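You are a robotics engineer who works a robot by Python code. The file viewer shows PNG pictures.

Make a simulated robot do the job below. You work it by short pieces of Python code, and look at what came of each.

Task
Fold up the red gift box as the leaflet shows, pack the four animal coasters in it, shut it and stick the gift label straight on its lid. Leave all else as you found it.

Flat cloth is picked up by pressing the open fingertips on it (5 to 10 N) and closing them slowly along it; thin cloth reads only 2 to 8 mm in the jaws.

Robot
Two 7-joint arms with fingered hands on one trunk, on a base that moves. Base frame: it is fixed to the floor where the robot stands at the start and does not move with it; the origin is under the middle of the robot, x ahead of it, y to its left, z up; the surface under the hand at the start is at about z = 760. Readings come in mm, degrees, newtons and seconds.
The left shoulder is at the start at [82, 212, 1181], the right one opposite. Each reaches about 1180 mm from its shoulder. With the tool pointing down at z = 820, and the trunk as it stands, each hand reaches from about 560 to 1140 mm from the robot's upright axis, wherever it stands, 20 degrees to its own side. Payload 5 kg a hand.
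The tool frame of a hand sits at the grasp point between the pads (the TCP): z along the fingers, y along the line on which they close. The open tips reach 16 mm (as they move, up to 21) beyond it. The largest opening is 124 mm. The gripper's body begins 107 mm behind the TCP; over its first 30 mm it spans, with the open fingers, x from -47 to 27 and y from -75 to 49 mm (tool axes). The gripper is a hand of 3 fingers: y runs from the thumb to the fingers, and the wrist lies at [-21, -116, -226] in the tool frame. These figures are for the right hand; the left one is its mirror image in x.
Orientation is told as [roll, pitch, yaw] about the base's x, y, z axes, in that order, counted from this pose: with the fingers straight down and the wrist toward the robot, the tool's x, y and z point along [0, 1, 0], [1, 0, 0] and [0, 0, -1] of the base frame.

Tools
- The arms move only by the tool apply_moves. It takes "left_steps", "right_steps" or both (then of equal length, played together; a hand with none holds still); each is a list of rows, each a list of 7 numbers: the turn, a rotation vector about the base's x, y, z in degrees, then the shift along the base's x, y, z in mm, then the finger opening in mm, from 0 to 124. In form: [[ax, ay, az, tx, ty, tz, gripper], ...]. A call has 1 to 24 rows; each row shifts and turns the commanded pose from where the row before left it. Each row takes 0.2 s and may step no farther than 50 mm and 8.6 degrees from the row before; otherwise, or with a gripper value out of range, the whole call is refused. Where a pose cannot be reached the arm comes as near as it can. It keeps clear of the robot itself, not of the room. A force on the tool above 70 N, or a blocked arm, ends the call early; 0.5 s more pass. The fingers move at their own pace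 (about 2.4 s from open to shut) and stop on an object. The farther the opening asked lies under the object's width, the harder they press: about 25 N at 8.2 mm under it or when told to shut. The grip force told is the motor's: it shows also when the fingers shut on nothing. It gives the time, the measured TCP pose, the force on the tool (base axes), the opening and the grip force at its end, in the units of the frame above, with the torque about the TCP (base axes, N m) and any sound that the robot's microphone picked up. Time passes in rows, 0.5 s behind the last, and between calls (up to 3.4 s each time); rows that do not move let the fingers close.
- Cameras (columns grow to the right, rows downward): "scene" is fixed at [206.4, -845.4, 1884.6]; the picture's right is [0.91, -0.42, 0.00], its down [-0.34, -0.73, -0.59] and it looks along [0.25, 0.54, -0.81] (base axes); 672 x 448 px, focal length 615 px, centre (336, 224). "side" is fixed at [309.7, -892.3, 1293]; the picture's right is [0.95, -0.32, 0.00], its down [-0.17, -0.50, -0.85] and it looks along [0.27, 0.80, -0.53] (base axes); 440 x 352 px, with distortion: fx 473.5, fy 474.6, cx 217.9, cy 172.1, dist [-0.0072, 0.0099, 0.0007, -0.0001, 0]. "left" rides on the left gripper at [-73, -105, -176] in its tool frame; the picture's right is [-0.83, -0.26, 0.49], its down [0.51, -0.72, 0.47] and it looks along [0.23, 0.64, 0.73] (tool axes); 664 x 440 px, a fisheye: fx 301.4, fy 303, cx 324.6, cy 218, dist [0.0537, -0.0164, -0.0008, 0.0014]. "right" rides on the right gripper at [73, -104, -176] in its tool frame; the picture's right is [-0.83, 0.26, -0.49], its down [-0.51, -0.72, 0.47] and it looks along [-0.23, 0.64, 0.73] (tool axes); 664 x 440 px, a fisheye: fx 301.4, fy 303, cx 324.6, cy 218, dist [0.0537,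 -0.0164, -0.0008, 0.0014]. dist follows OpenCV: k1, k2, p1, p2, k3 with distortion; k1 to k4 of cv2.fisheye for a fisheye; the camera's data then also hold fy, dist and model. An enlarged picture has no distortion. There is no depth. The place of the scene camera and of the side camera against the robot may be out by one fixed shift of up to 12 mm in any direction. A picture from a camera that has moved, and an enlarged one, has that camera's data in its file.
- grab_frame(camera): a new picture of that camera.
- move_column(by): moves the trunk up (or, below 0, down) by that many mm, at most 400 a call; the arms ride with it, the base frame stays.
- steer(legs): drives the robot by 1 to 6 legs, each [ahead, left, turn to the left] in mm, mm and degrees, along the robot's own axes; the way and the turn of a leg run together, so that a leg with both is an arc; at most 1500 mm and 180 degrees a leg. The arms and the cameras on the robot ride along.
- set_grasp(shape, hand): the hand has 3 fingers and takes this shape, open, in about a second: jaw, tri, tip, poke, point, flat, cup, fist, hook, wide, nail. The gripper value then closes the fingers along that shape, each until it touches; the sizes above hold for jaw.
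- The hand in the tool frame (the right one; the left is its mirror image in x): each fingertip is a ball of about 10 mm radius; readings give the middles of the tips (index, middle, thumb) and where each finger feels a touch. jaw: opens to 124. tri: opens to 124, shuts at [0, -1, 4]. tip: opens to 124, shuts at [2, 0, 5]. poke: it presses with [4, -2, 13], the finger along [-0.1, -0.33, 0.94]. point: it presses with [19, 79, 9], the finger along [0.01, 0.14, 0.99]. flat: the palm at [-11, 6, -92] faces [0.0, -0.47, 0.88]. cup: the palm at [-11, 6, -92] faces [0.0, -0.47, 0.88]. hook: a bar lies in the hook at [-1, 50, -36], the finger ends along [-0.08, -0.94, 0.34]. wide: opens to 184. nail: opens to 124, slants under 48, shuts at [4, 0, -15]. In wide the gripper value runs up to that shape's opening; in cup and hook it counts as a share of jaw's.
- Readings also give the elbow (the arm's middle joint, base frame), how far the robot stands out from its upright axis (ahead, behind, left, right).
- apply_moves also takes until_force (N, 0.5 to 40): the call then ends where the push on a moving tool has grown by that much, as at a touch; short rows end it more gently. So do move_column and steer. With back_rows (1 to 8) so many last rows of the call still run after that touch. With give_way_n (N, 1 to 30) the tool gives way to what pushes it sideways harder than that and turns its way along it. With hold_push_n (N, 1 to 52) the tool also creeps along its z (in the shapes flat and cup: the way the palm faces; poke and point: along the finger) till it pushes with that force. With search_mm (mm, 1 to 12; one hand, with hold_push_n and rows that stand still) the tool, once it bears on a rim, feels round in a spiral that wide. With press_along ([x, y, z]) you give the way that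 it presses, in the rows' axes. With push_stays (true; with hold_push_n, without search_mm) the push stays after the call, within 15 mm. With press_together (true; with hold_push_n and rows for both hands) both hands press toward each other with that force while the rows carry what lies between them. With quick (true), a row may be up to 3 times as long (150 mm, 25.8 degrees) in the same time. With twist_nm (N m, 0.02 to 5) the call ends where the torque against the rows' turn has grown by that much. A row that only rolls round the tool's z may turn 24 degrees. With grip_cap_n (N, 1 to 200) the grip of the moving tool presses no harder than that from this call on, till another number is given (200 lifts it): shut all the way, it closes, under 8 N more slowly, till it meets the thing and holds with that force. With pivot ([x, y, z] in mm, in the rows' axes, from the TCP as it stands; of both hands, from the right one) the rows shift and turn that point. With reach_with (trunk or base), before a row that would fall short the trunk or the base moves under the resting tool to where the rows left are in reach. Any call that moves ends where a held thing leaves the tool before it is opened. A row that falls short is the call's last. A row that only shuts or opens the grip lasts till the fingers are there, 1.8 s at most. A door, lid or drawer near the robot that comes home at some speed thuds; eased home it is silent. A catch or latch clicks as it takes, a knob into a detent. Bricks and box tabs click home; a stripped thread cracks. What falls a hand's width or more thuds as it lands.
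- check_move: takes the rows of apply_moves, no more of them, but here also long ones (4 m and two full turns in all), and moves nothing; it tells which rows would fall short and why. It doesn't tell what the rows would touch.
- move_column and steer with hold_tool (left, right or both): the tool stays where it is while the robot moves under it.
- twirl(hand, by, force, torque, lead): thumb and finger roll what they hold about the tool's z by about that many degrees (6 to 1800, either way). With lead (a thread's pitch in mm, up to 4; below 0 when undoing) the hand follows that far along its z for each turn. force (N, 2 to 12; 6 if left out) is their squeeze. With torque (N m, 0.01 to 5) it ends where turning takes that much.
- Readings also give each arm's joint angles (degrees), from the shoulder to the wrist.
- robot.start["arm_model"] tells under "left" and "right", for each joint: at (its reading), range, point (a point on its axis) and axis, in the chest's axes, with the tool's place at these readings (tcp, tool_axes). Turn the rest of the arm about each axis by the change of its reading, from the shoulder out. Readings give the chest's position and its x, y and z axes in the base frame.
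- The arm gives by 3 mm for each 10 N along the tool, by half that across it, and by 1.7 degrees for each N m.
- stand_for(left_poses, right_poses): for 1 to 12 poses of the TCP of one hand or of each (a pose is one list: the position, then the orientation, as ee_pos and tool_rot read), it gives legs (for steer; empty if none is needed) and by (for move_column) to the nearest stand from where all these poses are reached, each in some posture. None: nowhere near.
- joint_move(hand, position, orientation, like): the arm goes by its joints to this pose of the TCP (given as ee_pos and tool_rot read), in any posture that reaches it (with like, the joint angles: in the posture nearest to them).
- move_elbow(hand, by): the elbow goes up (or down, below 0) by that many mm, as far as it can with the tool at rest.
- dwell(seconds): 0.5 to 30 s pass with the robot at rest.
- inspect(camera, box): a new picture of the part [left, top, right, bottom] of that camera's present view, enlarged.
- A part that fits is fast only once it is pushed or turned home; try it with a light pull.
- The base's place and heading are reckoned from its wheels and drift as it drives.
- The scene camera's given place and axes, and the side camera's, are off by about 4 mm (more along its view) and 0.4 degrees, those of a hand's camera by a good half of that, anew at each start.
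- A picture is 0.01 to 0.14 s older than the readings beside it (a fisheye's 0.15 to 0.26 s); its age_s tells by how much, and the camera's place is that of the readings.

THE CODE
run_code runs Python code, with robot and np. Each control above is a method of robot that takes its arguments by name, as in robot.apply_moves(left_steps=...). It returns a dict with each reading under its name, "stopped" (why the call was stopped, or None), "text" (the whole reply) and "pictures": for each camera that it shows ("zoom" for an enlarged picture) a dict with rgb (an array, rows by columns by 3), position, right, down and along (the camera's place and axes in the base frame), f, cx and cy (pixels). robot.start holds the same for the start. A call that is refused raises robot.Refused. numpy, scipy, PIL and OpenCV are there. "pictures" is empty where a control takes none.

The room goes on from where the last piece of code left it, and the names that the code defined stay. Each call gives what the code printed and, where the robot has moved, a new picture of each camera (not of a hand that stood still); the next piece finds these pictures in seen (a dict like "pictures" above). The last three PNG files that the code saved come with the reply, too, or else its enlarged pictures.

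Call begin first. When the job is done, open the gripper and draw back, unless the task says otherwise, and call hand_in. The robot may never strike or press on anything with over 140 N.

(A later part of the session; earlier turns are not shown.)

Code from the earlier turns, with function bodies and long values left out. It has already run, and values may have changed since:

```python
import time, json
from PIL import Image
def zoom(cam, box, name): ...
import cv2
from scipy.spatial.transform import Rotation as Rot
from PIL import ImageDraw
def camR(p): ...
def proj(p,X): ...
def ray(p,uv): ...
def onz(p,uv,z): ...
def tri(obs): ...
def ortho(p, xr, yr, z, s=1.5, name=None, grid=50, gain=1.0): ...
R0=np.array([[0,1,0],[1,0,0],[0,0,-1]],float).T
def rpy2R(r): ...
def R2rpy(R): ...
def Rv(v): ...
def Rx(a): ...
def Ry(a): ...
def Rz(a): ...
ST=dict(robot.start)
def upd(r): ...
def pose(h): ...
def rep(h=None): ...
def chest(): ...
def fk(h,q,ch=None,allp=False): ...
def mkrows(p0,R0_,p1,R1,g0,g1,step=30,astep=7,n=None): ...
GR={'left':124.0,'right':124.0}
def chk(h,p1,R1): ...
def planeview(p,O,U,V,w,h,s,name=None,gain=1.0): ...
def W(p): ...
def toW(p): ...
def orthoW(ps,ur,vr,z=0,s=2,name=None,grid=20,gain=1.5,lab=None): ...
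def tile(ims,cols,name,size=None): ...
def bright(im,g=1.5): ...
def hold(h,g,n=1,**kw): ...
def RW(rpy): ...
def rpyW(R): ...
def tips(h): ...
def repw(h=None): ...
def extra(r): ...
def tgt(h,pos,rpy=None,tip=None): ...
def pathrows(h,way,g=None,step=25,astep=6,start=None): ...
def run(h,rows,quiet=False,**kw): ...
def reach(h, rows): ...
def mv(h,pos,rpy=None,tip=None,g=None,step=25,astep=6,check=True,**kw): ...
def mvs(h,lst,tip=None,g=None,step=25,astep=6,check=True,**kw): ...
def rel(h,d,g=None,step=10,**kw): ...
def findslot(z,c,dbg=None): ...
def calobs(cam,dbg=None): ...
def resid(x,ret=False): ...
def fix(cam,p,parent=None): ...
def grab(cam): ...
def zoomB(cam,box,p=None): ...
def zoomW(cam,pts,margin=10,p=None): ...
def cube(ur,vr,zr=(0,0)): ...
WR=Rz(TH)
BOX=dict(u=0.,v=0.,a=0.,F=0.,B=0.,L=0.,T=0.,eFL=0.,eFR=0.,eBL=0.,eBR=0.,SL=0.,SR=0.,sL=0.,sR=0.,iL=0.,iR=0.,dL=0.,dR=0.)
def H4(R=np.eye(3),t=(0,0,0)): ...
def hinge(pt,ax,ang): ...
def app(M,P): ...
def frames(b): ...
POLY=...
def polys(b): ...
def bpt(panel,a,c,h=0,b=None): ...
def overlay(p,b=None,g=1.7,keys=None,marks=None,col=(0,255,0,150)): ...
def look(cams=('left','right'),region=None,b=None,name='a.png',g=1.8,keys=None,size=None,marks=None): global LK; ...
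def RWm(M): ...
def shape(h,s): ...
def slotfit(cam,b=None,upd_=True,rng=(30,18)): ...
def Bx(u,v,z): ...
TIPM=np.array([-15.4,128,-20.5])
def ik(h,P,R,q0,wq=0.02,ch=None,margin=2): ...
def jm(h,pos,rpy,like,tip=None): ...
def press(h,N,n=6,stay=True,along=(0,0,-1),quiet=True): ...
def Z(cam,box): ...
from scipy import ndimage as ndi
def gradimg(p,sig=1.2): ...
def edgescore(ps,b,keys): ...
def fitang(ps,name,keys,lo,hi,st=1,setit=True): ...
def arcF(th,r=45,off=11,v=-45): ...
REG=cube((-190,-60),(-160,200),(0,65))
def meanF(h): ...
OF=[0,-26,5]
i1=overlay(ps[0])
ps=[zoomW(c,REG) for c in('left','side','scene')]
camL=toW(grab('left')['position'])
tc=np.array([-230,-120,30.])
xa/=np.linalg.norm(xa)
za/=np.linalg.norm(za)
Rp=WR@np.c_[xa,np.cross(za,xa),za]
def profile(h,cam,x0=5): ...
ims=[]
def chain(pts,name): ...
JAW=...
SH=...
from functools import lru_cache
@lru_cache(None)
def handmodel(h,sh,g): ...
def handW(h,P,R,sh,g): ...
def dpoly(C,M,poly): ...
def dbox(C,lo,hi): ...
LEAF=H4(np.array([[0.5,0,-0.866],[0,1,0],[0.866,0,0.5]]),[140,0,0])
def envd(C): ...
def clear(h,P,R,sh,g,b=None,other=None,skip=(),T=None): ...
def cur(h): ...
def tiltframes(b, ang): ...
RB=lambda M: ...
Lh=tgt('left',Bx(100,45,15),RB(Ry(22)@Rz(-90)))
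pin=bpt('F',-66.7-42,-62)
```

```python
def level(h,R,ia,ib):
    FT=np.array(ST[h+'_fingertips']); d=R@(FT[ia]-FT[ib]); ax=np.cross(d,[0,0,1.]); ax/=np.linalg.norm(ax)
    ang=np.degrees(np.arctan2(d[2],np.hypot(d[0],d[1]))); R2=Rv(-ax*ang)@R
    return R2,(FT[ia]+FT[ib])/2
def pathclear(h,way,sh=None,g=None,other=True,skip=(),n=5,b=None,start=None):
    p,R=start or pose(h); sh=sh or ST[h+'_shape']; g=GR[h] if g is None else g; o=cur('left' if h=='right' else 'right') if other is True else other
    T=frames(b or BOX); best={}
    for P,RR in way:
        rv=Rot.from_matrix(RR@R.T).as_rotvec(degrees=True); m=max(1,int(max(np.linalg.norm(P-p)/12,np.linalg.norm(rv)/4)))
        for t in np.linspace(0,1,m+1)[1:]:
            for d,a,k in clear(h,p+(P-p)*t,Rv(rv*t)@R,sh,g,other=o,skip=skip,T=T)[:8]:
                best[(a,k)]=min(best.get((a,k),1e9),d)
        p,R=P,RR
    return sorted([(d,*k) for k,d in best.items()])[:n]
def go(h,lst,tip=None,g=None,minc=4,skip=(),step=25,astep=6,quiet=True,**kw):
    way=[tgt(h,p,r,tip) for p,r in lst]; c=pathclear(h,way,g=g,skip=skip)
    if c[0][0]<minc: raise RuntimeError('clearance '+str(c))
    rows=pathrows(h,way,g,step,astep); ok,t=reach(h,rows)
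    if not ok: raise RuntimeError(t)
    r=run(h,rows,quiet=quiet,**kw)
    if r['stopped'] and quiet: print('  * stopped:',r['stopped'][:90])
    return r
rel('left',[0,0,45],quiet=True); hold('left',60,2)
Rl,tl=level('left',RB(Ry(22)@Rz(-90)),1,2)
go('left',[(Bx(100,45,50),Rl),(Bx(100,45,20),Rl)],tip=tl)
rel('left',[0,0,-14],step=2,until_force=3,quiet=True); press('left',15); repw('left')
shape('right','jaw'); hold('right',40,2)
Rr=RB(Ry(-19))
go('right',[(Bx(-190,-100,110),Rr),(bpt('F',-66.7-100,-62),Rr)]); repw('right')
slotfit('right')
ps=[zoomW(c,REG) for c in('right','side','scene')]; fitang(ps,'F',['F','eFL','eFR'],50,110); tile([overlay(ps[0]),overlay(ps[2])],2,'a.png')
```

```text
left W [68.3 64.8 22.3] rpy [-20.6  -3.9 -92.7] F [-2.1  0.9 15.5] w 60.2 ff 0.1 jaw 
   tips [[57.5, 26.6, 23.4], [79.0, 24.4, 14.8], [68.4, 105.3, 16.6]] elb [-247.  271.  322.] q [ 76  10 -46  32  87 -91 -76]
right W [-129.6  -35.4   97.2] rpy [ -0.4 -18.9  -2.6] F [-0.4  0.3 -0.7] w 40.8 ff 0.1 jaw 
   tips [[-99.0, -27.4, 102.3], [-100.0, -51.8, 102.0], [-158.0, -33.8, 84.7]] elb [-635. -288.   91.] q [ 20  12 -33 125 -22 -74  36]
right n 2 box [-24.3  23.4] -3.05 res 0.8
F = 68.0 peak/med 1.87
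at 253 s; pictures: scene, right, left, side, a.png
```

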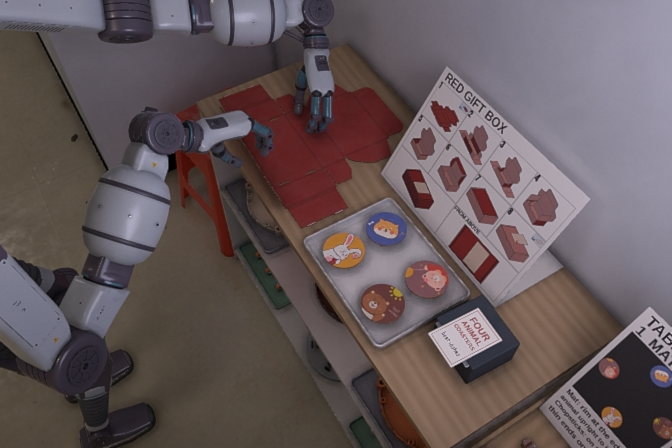

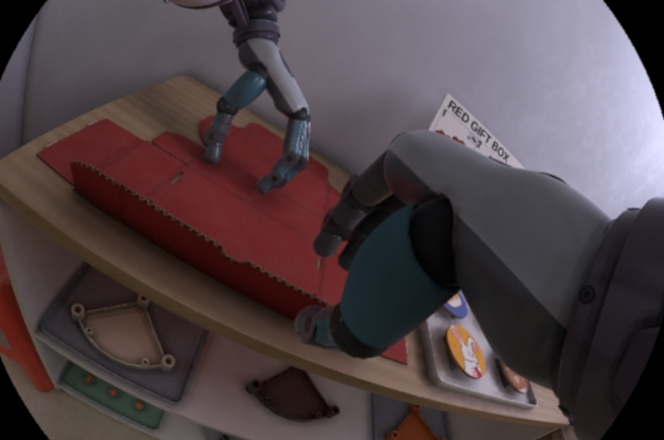

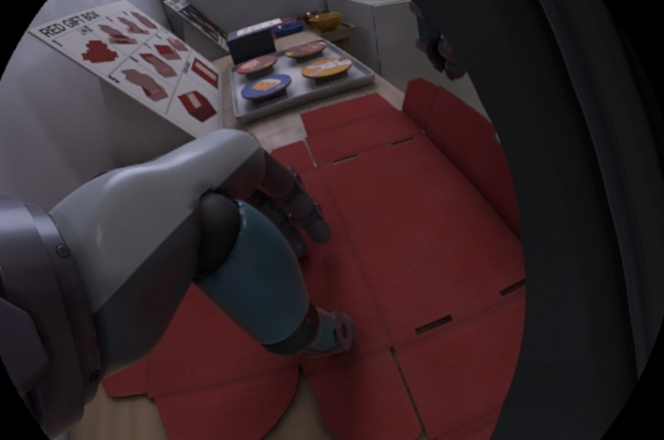

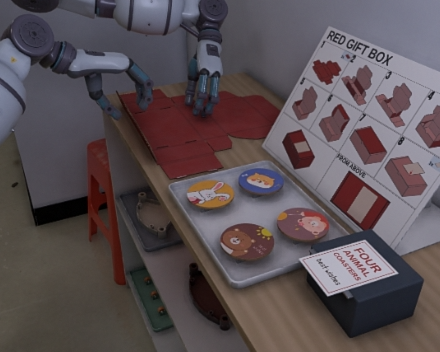

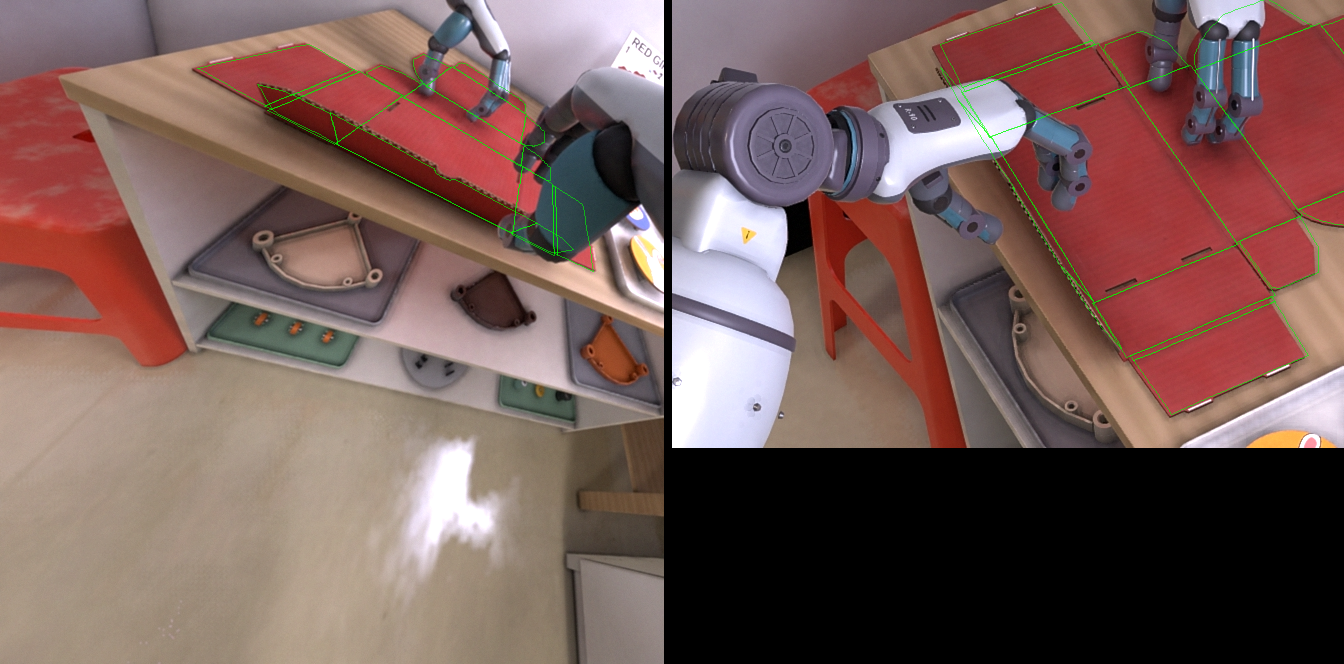

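```python
def forearm(h,q=None):
    p,R,pts,ax=fk(h,ST[h+'_joint angles'] if q is None else q,allp=True)
    w=pts[5]; a=ax[4]*np.sign(ax[4]@(pts[4]-w)); out=[]
    for s,r in ((50,48),(90,52),(130,68),(165,80),(200,80),(235,70),(280,52),(330,50),(380,50)): out.append(np.r_[toW(w+a*s),r])
    out.append(np.r_[toW(pts[3]),65]); A=np.array(out); return A[:,:3],A[:,3],np.array(['fore']*len(A))
def cur(h):
    a=handW(h,*pose(h),ST[h+'_shape'],max(GR[h],0)); f=forearm(h); return tuple(np.concatenate([x,y]) for x,y in zip(a,f))
def foreclear(h,q=None,T=None):
    C,r,N=forearm(h,q); T=T or frames(BOX); D=envd(C)
    for k in POLY: D[k]=dpoly(C,T[k],POLY[k])
    return sorted([(round(float((d-r).min())),k) for k,d in D.items()])[:3]
slotfit('scene'); slotfit('side'); slotfit('left',upd_=False)
print(foreclear('left',T=tiltframes(BOX,58)[0]))
ps=[zoomW(c,REG) for c in('right','side','scene')]; fitang(ps,'F',['F','eFL','eFR'],50,110)
pin=bpt('F',-66.7-42,-62)
def arcR(ang):
    T,M=tiltframes(BOX,ang); return app(M,pin),RB(Ry(BOX['F']-90+ang*0.8))
print(reach('right',pathrows('right',[tgt('right',*arcR(a)) for a in range(0,59,4)])))
for a in (40,58): print(clear('right',*tgt('right',*arcR(a)),'jaw',2,other=cur('left'),T=tiltframes(BOX,a)[0],skip=[('*','F')])[:4])
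I=overlay(grab('scene'),marks=list(forearm('left')[0])+list(forearm('right')[0]),g=1.3); I.save('a.png')
```

```text
scene n 3 box [-30.   24.4] -2.33 res 0.1
side n 3 box [-30.1  24.8] -2.45 res 0.5
left n 3 box [-31.4  24. ] -2.05 res 0.5
[(25, 'eFL'), (50, 'F'), (61, 'iL')]
F = 74.0 peak/med 1.40
(True, 'every row is in reach\nright fingertips at the last pose, as now bent (base frame): [[562.0, 117.0, 884.0], [563.0, 93.0, 884.0], [510.0, 104.0, 915.0]]')
[(18.6, 'mtip', 'eFR'), (25.4, 'middle', 'eFR'), (26.4, 'ttip', 'base'), (29.5, 'itip', 'base')]
[(18.7, 'mtip', 'eFR'), (24.7, 'middle', 'eFR'), (25.6, 'ttip', 'base'), (30.2, 'mtip', 'base')]
at 253 s; pictures: scene, side, a.png
```

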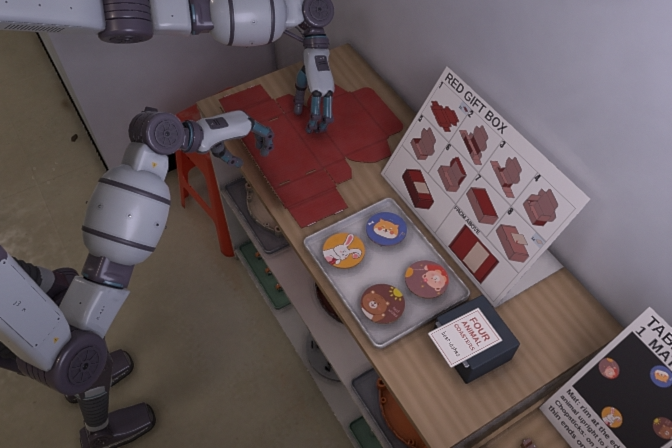

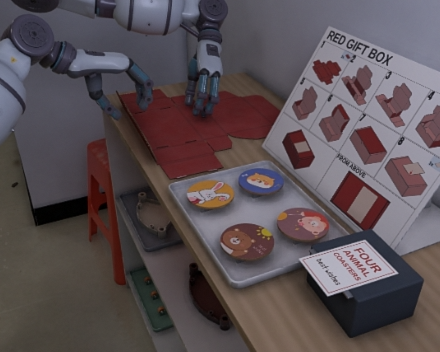

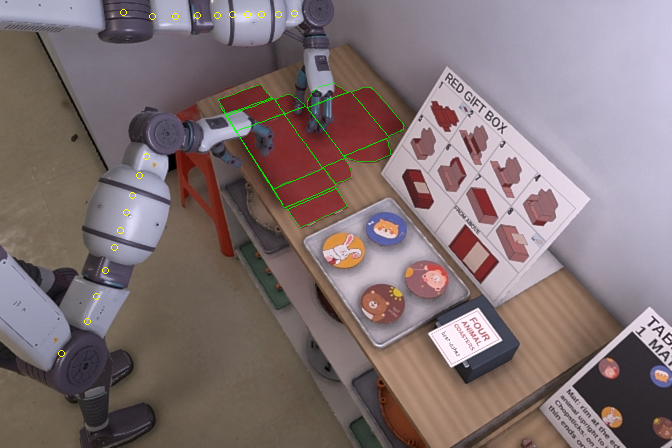

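```python
BOX['F']=72.; pin=bpt('F',-66.7-42,-62)
go('right',[(bpt('F',-66.7-90,-62),arcR(0)[1]),arcR(0)],step=10,until_force=5)
hold('right',0,6,grip_cap_n=12); repw('right')
for a0,a1 in((3,15),(18,30)):
    r=mvs('right',[arcR(a) for a in range(a0,a1+1,3)],step=8,quiet=True,until_force=7); print(a1,meanF('right'),np.array(ST['left_force'])@WR,r['stopped'])
    if r['stopped']: break
def showT(T,cams,region,name='a.png',g=1.7):
    ims=[]
    for c in cams:
        p=zoomW(c,region); I=Image.fromarray(bright(p['rgb'],g)); D=ImageDraw.Draw(I,'RGBA')
        for k in POLY:
            P=app(T[k],np.c_[np.array(POLY[k],float),np.zeros(len(POLY[k]))]); uv=proj(p,W(np.r_[P,P[:1]]))
            if (uv>-5000).all(): D.line([tuple(a) for a in uv],fill=(0,255,0,130),width=1)
        ims.append(I.resize((672,int(672*I.height/I.width))))
    tile(ims,2,name)
showT(tiltframes(BOX,30)[0],('side','scene'),cube((-130,200),(-200,240),(0,120)))
```

```text
right W [-113.6  -32.2   40.5] rpy [  0.3 -18.   -2.2] F [ 1.1  0.3 -0.3] w 0.6 ff 12.4 jaw 
   tips [[-105.5, -24.6, 39.3], [-105.8, -49.1, 38.1], [-123.7, -31.8, 34.3]] elb [-640. -292.   89.] q [ 19  13 -33 118 -21 -67  39]
15 [ 0.1  1.3 -1.9] [-0.2 -0.1 15.6] None
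30 [-1.4 -0.4 -1.9] [ 0.7  0.5 14.8] None
at 264 s; pictures: scene, right, side, a.png
```

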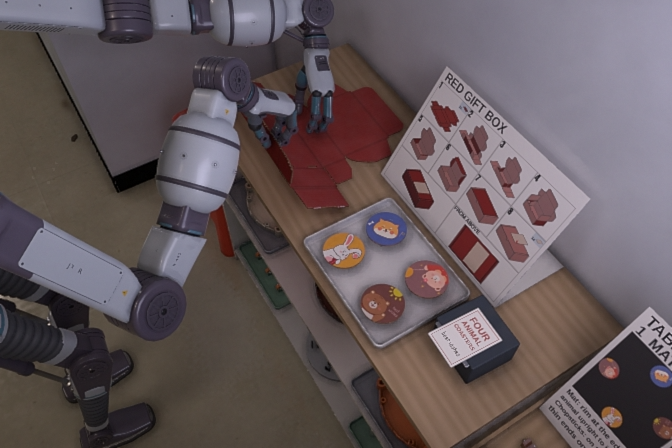

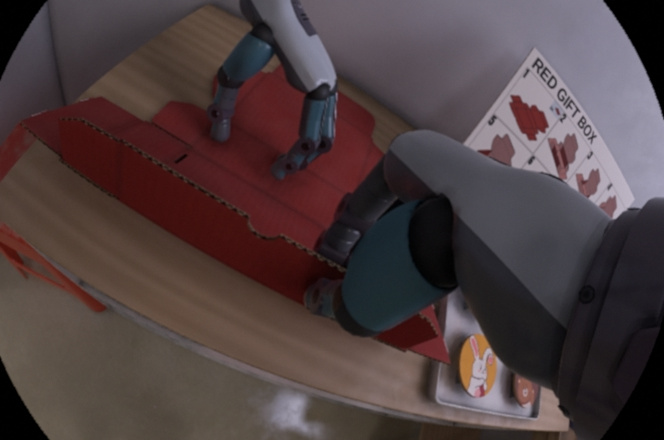

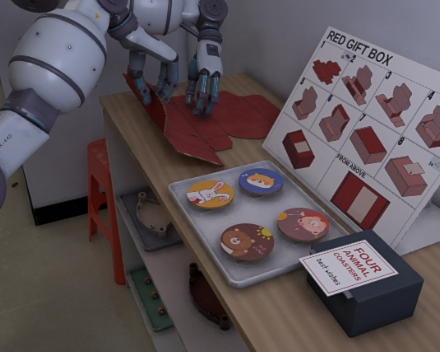

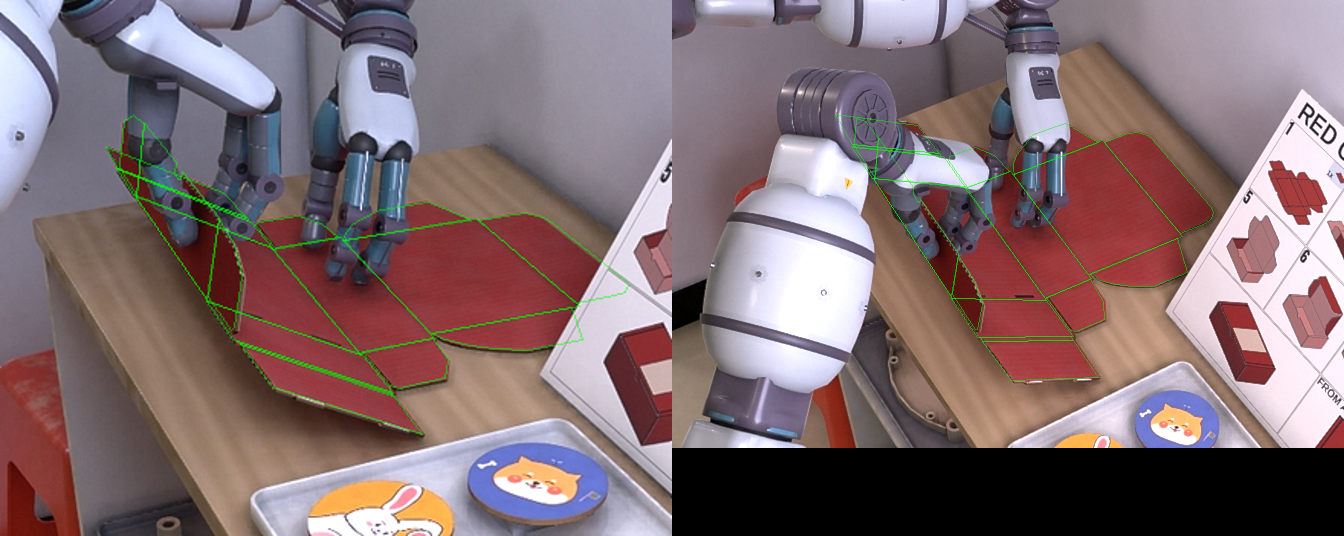

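```python
for a0,a1 in((33,48),(51,60)):
    r=mvs('right',[arcR(a) for a in range(a0,a1+1,3)],step=8,quiet=True,until_force=7); print(a1,meanF('right'),np.array(ST['left_force'])@WR,r['stopped'])
    if r['stopped']: break
repw('right')
showT(tiltframes(BOX,60)[0],('side','scene'),cube((-130,200),(-200,240),(0,170)))
if not r['stopped']:
    r=mvs('right',[arcR(a) for a in range(57,32,-3)],step=8,quiet=True,until_force=7); print(meanF('right'),r['stopped'])
```

```text
48 [-0.6  0.6 -2.7] [-0.5 -0.7 15.5] None
60 [-1.6 -1.5 -0.5] [ 0.9 -1.4 13.1] None
right W [ -5.8 -37.8 147.3] rpy [-0.5 29.6 -2.6] F [-1.9 -1.3 -0.7] w 0.9 ff 11.9 jaw 
   tips [[-1.2, -30.1, 140.7], [-2.9, -53.6, 139.5], [-17.3, -37.3, 150.6]] elb [-329. -301.  242.] q [  62   13  -38   88   32 -110   39]
[-0.2 -1.4 -0.3] None
at 274 s; pictures: scene, right, side, a.png
```

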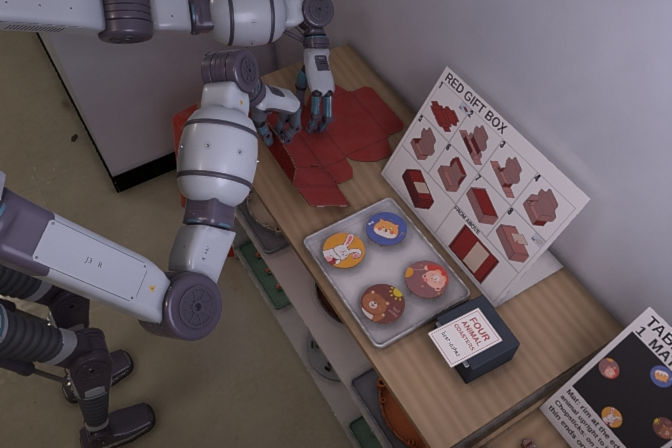

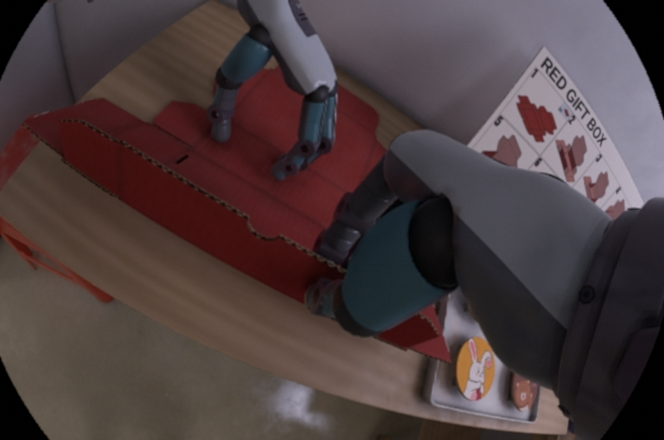

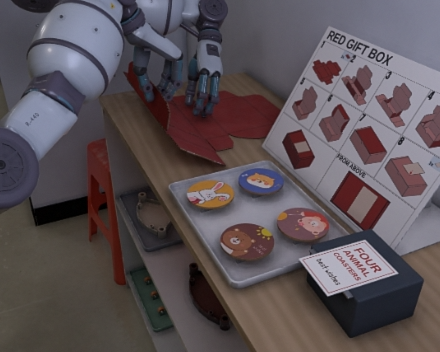

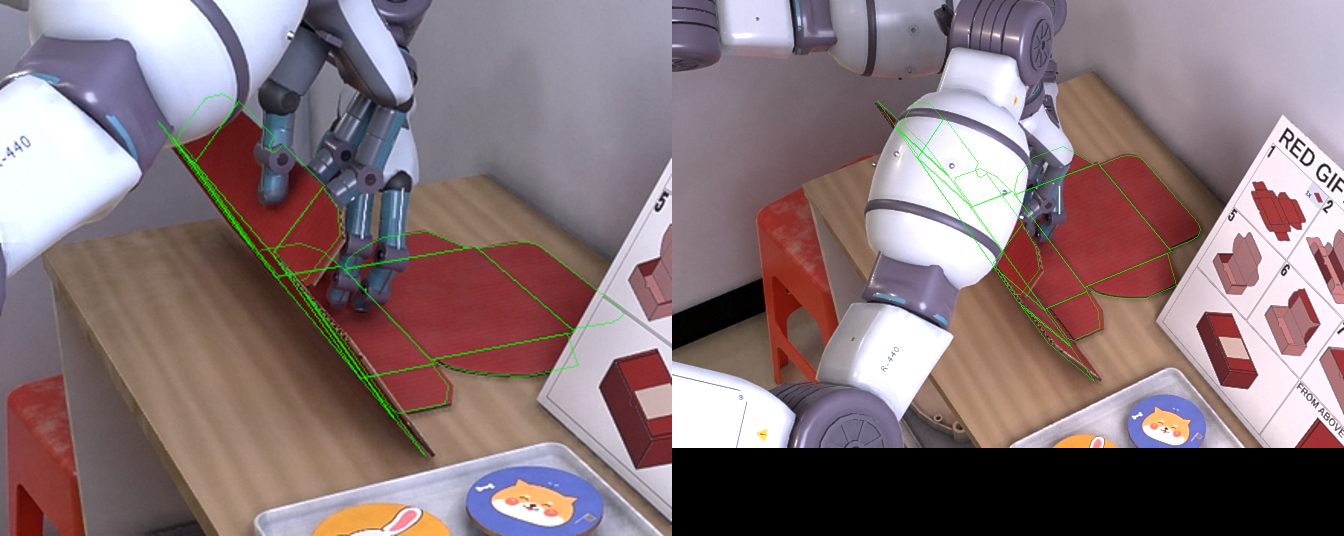

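```python
rel('left',[3,0,25],step=5,quiet=True)
T33=tiltframes(BOX,33)[0]
rel('left',[10,60,90],quiet=True,step=20)
mv('left',[20,260,190],[0,0,-75],quiet=True); repw('left')
r=mvs('right',[arcR(a) for a in range(30,-1,-3)],step=8,quiet=True,until_force=7); print(meanF('right'),r['stopped'])
REGB=cube((30,290),(-140,190),(0,150))
slotfit('scene')
ps=[zoomW(c,REGB) for c in('left','side','scene')]; fitang(ps,'B',['B','L','T','dL','dR','eBL','eBR'],0,60); fitang(ps,'L',['L','T','dL','dR'],-15,15); tile([overlay(ps[0]),overlay(ps[2])],2,'a.png')
```

```text
left W [ 21.6 259.3 190.7] rpy [ -0.2  -0.2 -75.3] F [ 0.5 -0.5  1.4] w 60.5 ff 0.1 jaw 
   tips [[23.7, 219.9, 186.3], [47.1, 224.6, 186.6], [10.9, 299.1, 186.6]] elb [-389.  531.  311.] q [ 60  44 -32  89  84 -82 -49]
[0.2 0.1 0.2] None
scene slots found 1 [array([ 26.4, 109.8])]
B = 27.0 peak/med 1.12
L = 1.0 peak/med 1.13
at 285 s; pictures: scene, right, left, side, a.png
```

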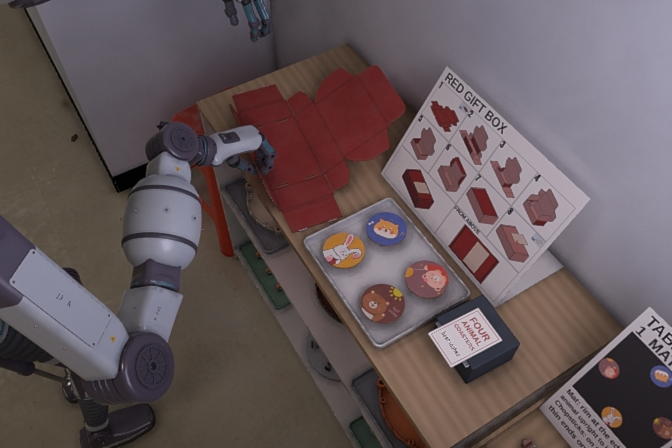

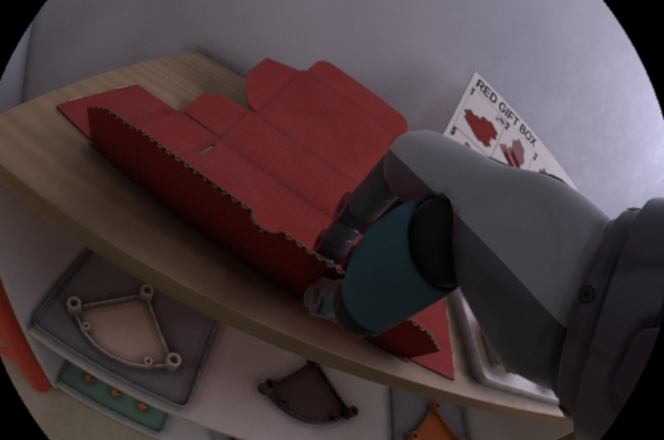

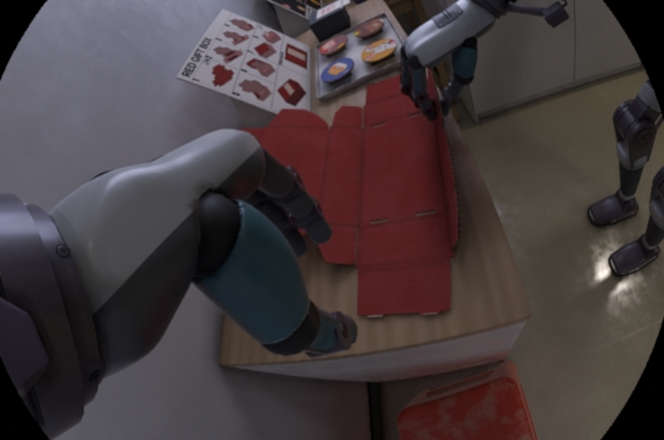

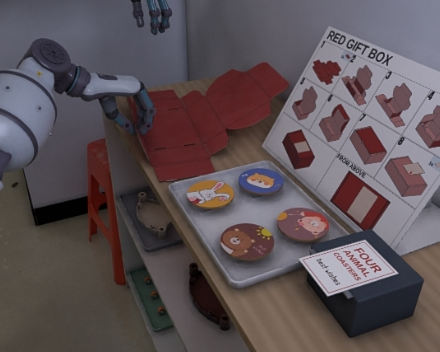

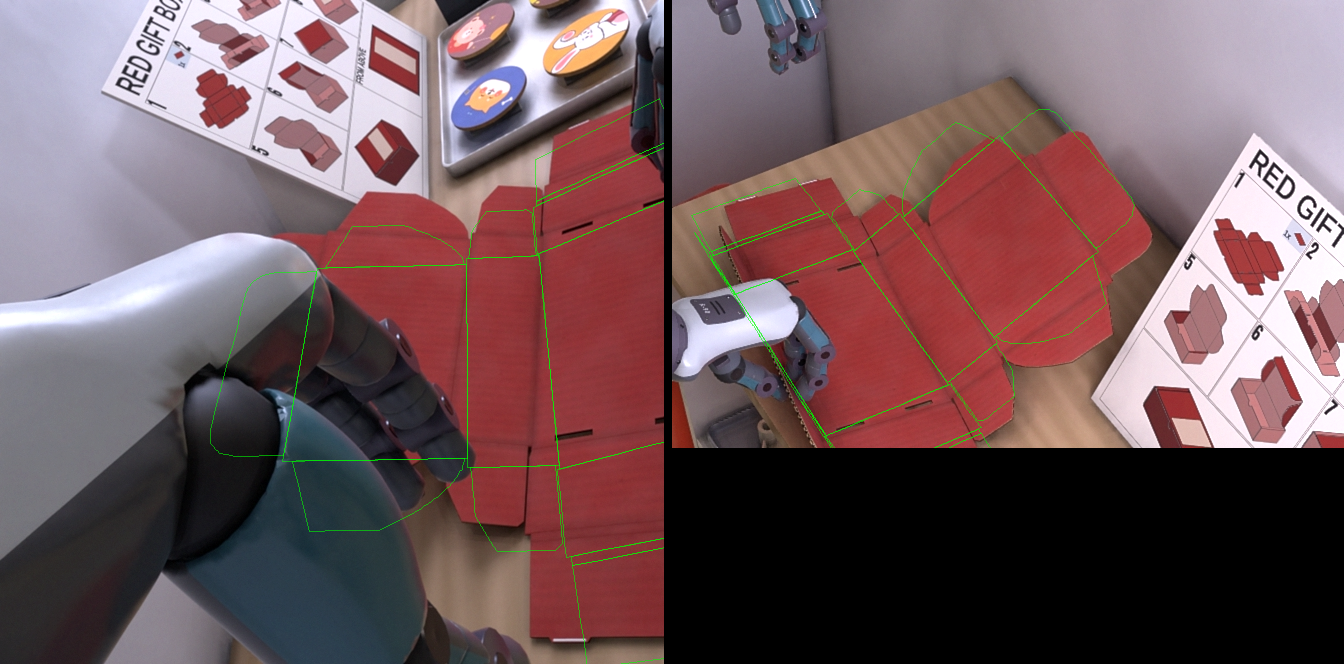

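```python
from scipy.optimize import minimize
SAMP={}
for k,P in POLY.items():
    P=np.array(P,float); Q=[];D=[]
    for a,b in zip(P,np.roll(P,-1,0)):
        l=np.linalg.norm(b-a); n=int(l/4)+1; t=(np.arange(n)+.5)/n; Q.append(a+np.outer(t,b-a)); D.append(np.tile((b-a)/l,(n,1)))
    if k=='base':
        for cu in(35.4,-35.4):
            for cv in(102.3,-102.3):
                for dv in(-2.2,2.2): Q.append(np.c_[cu+np.linspace(-13,13,9),np.full(9,cv+dv)]); D.append(np.tile([1.,0],(9,1)))
    Q=np.concatenate(Q);D=np.concatenate(D); SAMP[k]=(np.c_[Q,np.zeros(len(Q))],np.c_[Q+D,np.zeros(len(Q))])
def edgemaps(p,sig):
    key='E%g'%sig
    if key not in p:
        if 'J' not in p:
            im=np.log(p['rgb'].astype(np.float32)+8); rgb=p['rgb'].astype(np.float32)
            red=((rgb[...,0]>1.55*rgb[...,1])&(rgb[...,0]>1.4*rgb[...,2])).astype(np.uint8); near=cv2.dilate(red,np.ones((7,7),np.uint8))
            gx=np.stack([ndi.gaussian_filter(im[...,c],1.0,order=(0,1)) for c in range(3)],-1); gy=np.stack([ndi.gaussian_filter(im[...,c],1.0,order=(1,0)) for c in range(3)],-1)
            a=(gx*gx).sum(-1);b=(gx*gy).sum(-1);c=(gy*gy).sum(-1); m=np.sqrt(a+c); w=near*np.clip(m-0.006,0,0.07)/0.07/(m*m+1e-9)
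            p['J']=np.stack([a*w,b*w,c*w],-1).astype(np.float32)
        p[key]=cv2.GaussianBlur(p['J'],(0,0),sig)*sig**0.5
    return p[key]
def visible(p,T,keys):
    o=toW(p['position']); X=np.concatenate([app(T[k],SAMP[k][0]) for k in keys]); vis=np.ones(len(X),bool)
    for k in POLY:
        M=T[k]; lo=(o-M[:3,3])@M[:3,:3]; L=(X-M[:3,3])@M[:3,:3]; cross=(L[:,2]*lo[2]<0)&(np.abs(L[:,2])>2.5)
        if not cross.any(): continue
        t=L[:,2]/(L[:,2]-lo[2]+1e-9); I_=L+(lo-L)*t[:,None]; I_[:,2]=0
        vis&=~(cross&(dpoly(I_,np.eye(4),POLY[k])<-0.79))
    for h in('left','right'):
        C,r,N=cur(h); m=np.linalg.norm(C-o,axis=1)>r+25; C=C[m]; r=r[m]; d=X-o; l=np.linalg.norm(d,axis=1); d/=l[:,None]; s=d@(C-o).T
        vis&=~(((np.linalg.norm(C-o,axis=1)**2-s**2<r**2)&(s>0)&(s<l[:,None])).any(1))
    return vis
def escore(ps,b,keys,sig,vis=None,fr=None):
    T=(fr or frames)(b); X=W(np.concatenate([app(T[k],SAMP[k][0]) for k in keys])); X2=W(np.concatenate([app(T[k],SAMP[k][1]) for k in keys])); tot=0
    for j,p in enumerate(ps):
        E=edgemaps(p,sig); u=proj(p,X); d=proj(p,X2)-u; d/=np.linalg.norm(d,axis=1,keepdims=True)+1e-9
        J=cv2.remap(E,u[None,:,0].astype(np.float32),u[None,:,1].astype(np.float32),cv2.INTER_LINEAR)[0]
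        s=J[:,0]*d[:,1]**2-2*J[:,1]*d[:,0]*d[:,1]+J[:,2]*d[:,0]**2; s=s-0.5*(J[:,0]+J[:,2]-s)
        tot+=(s*vis[j]).sum() if vis is not None else s.sum()
    return tot
def fit(ps,names,keys=None,sigs=(12,6,3,1.5),setit=True,b=None):
    b=dict(b or BOX); keys=keys or list(POLY)
    for sig in sigs:
        T=frames(b); vis=[visible(p,T,keys) for p in ps]; x0=np.array([b[n] for n in names]); sc=np.array([0.4 if n=='a' else 1. for n in names])
        f=lambda x:-escore(ps,{**b,**dict(zip(names,x0+x*sc))},keys,sig,vis)
        s=minimize(f,np.zeros(len(names)),method='Nelder-Mead',options=dict(initial_simplex=np.r_[np.zeros((1,len(names))),np.eye(len(names))*sig*0.6],xatol=.1,fatol=.01,maxfev=150*len(names)))
        b.update({n:float(v) for n,v in zip(names,x0+s.x*sc)})
    print('fit',{n:round(b[n],1) for n in names},'score %.0f'%-s.fun)
    if setit: BOX.update(b)
    return b
def ALLR(b=None): return np.concatenate(list(polys(b or BOX).values()))
def shots(cams,region=None): return [zoomW(c,ALLR() if region is None else region) for c in cams]
def show(ps,name='a.png',g=1.7,b=None,w=672,**kw):
    ims=[]
    for p in ps:
        k=w/p['rgb'].shape[1]; q=dict(p)
        if abs(k-1)>0.05:
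            q['rgb']=cv2.resize(p['rgb'],None,fx=k,fy=k,interpolation=cv2.INTER_CUBIC); q['f']=p['f']*k; q['cx']=(p['cx']+.5)*k-.5; q['cy']=(p['cy']+.5)*k-.5
            if 'fy' in p: q['fy']=p['fy']*k
        ims.append(overlay(q,b,g,**kw))
    tile(ims,min(len(ims),2),name)
BOX.update(a=-8,u=-32,v=15)
ps=shots(('scene','side','left')); t0=time.time()
fit(ps,['u','v','a','B']); fit(ps,['u','v','a','B','F','L','T'],sigs=(3,1.5)); print(time.time()-t0); show([ps[0],ps[2]])
```

```text
fit {'u': -24.6, 'v': 12.8, 'a': -9.5, 'B': 27.9} score 2727
fit {'u': -25.0, 'v': 12.9, 'a': -9.5, 'B': 29.7, 'F': 73.8, 'L': -1.4, 'T': -8.5} score 2802
5.6559693813323975
at 285 s; pictures: a.png
```

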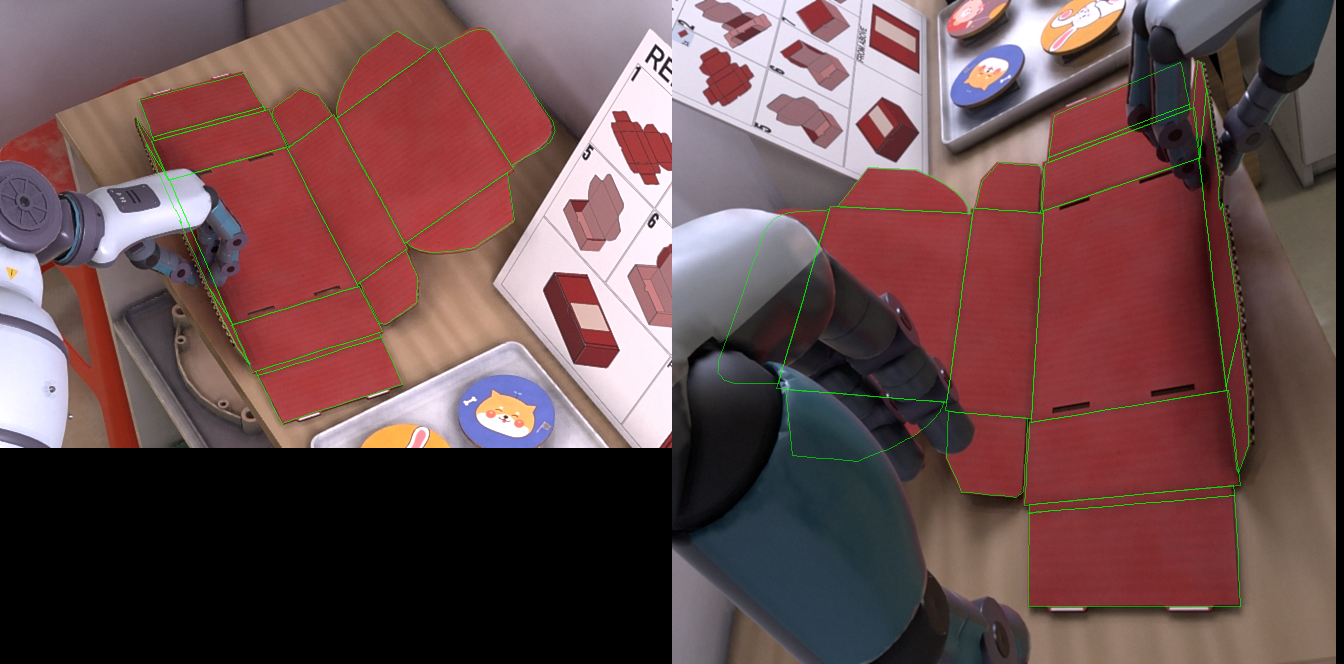

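```python
def carry(h,u,v,a,lift=0,step=6,**kw):
    M=H4(Rz(a),[u,v,0])@np.linalg.inv(H4(Rz(BOX['a']),[BOX['u'],BOX['v'],0])); p,R=pose(h); pw=toW(p); q=app(M,pw); R2=WR@M[:3,:3]@WR.T@R
    up=np.array([0,0,lift]); lst=([(pw+up,R)] if lift else [])+[(q+up,R2)]+([(q,R2)] if lift else [])
    r=mvs(h,lst,step=step,astep=2,quiet=True,**kw); BOX.update(u=u,v=v,a=a); return r
BOX['T']=-3
carry('right',-45,18,0,until_force=6); print(meanF('right'))
ps=shots(('scene','side','left')); fit(ps,['u','v','a','B']); fit(ps,['u','v','a','B','F'],sigs=(3,1.5)); show([ps[0],ps[2]])
```

```text
[ 0.1 -0.6  1.4]
fit {'u': -39.5, 'v': 9.1, 'a': -5.1, 'B': 29.2} score 2868
fit {'u': -39.2, 'v': 9.0, 'a': -5.1, 'B': 29.3, 'F': 72.7} score 2883
at 287 s; pictures: scene, right, side, a.png
```

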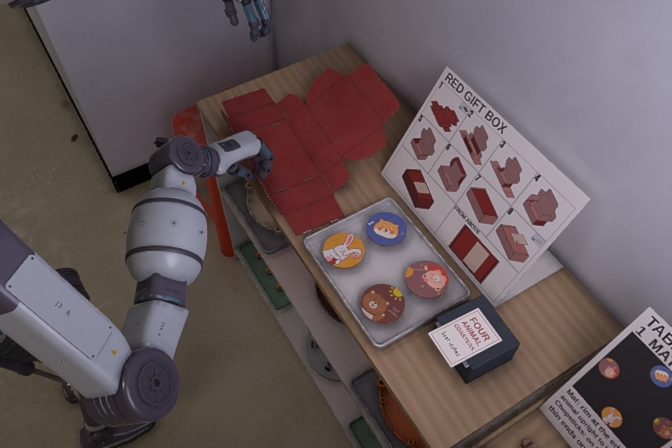

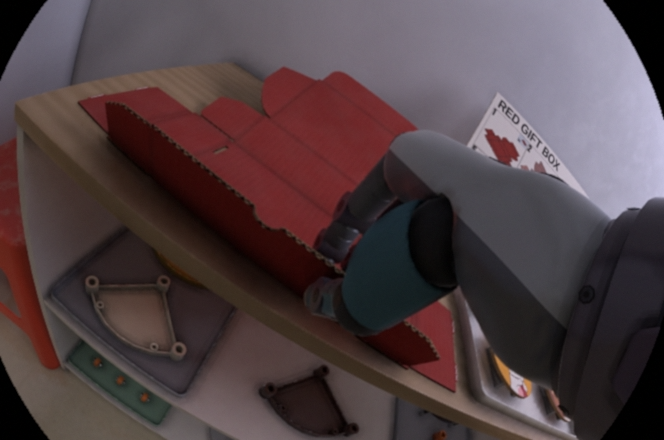

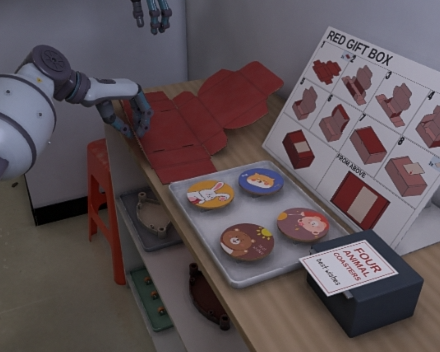

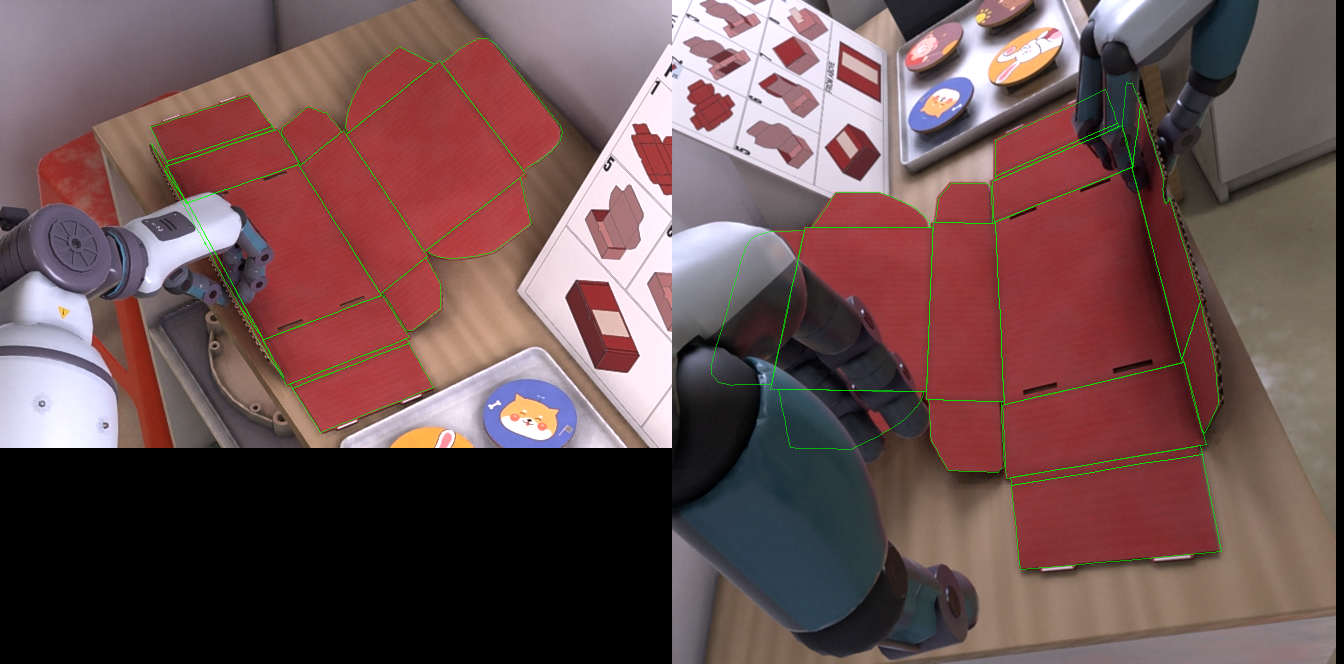

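```python
carry('right',-48,22,1.5,until_force=6); print(meanF('right'))
hold('right',35,4)
p,R=pose('right'); rel('right',[-22,0,70],quiet=True,step=15)
ps=shots(('scene','side','left')); fit(ps,['u','v','a','B']); fit(ps,['u','v','a','B','F'],sigs=(3,1.5)); show([ps[1],ps[2]])
```

```text
[ 0.3 -0.2  0.4]
fit {'u': -46.8, 'v': 19.0, 'a': -0.2, 'B': 28.9} score 3053
fit {'u': -46.7, 'v': 19.0, 'a': -0.2, 'B': 28.9, 'F': 72.5} score 3052
at 293 s; pictures: scene, right, side, a.png
```

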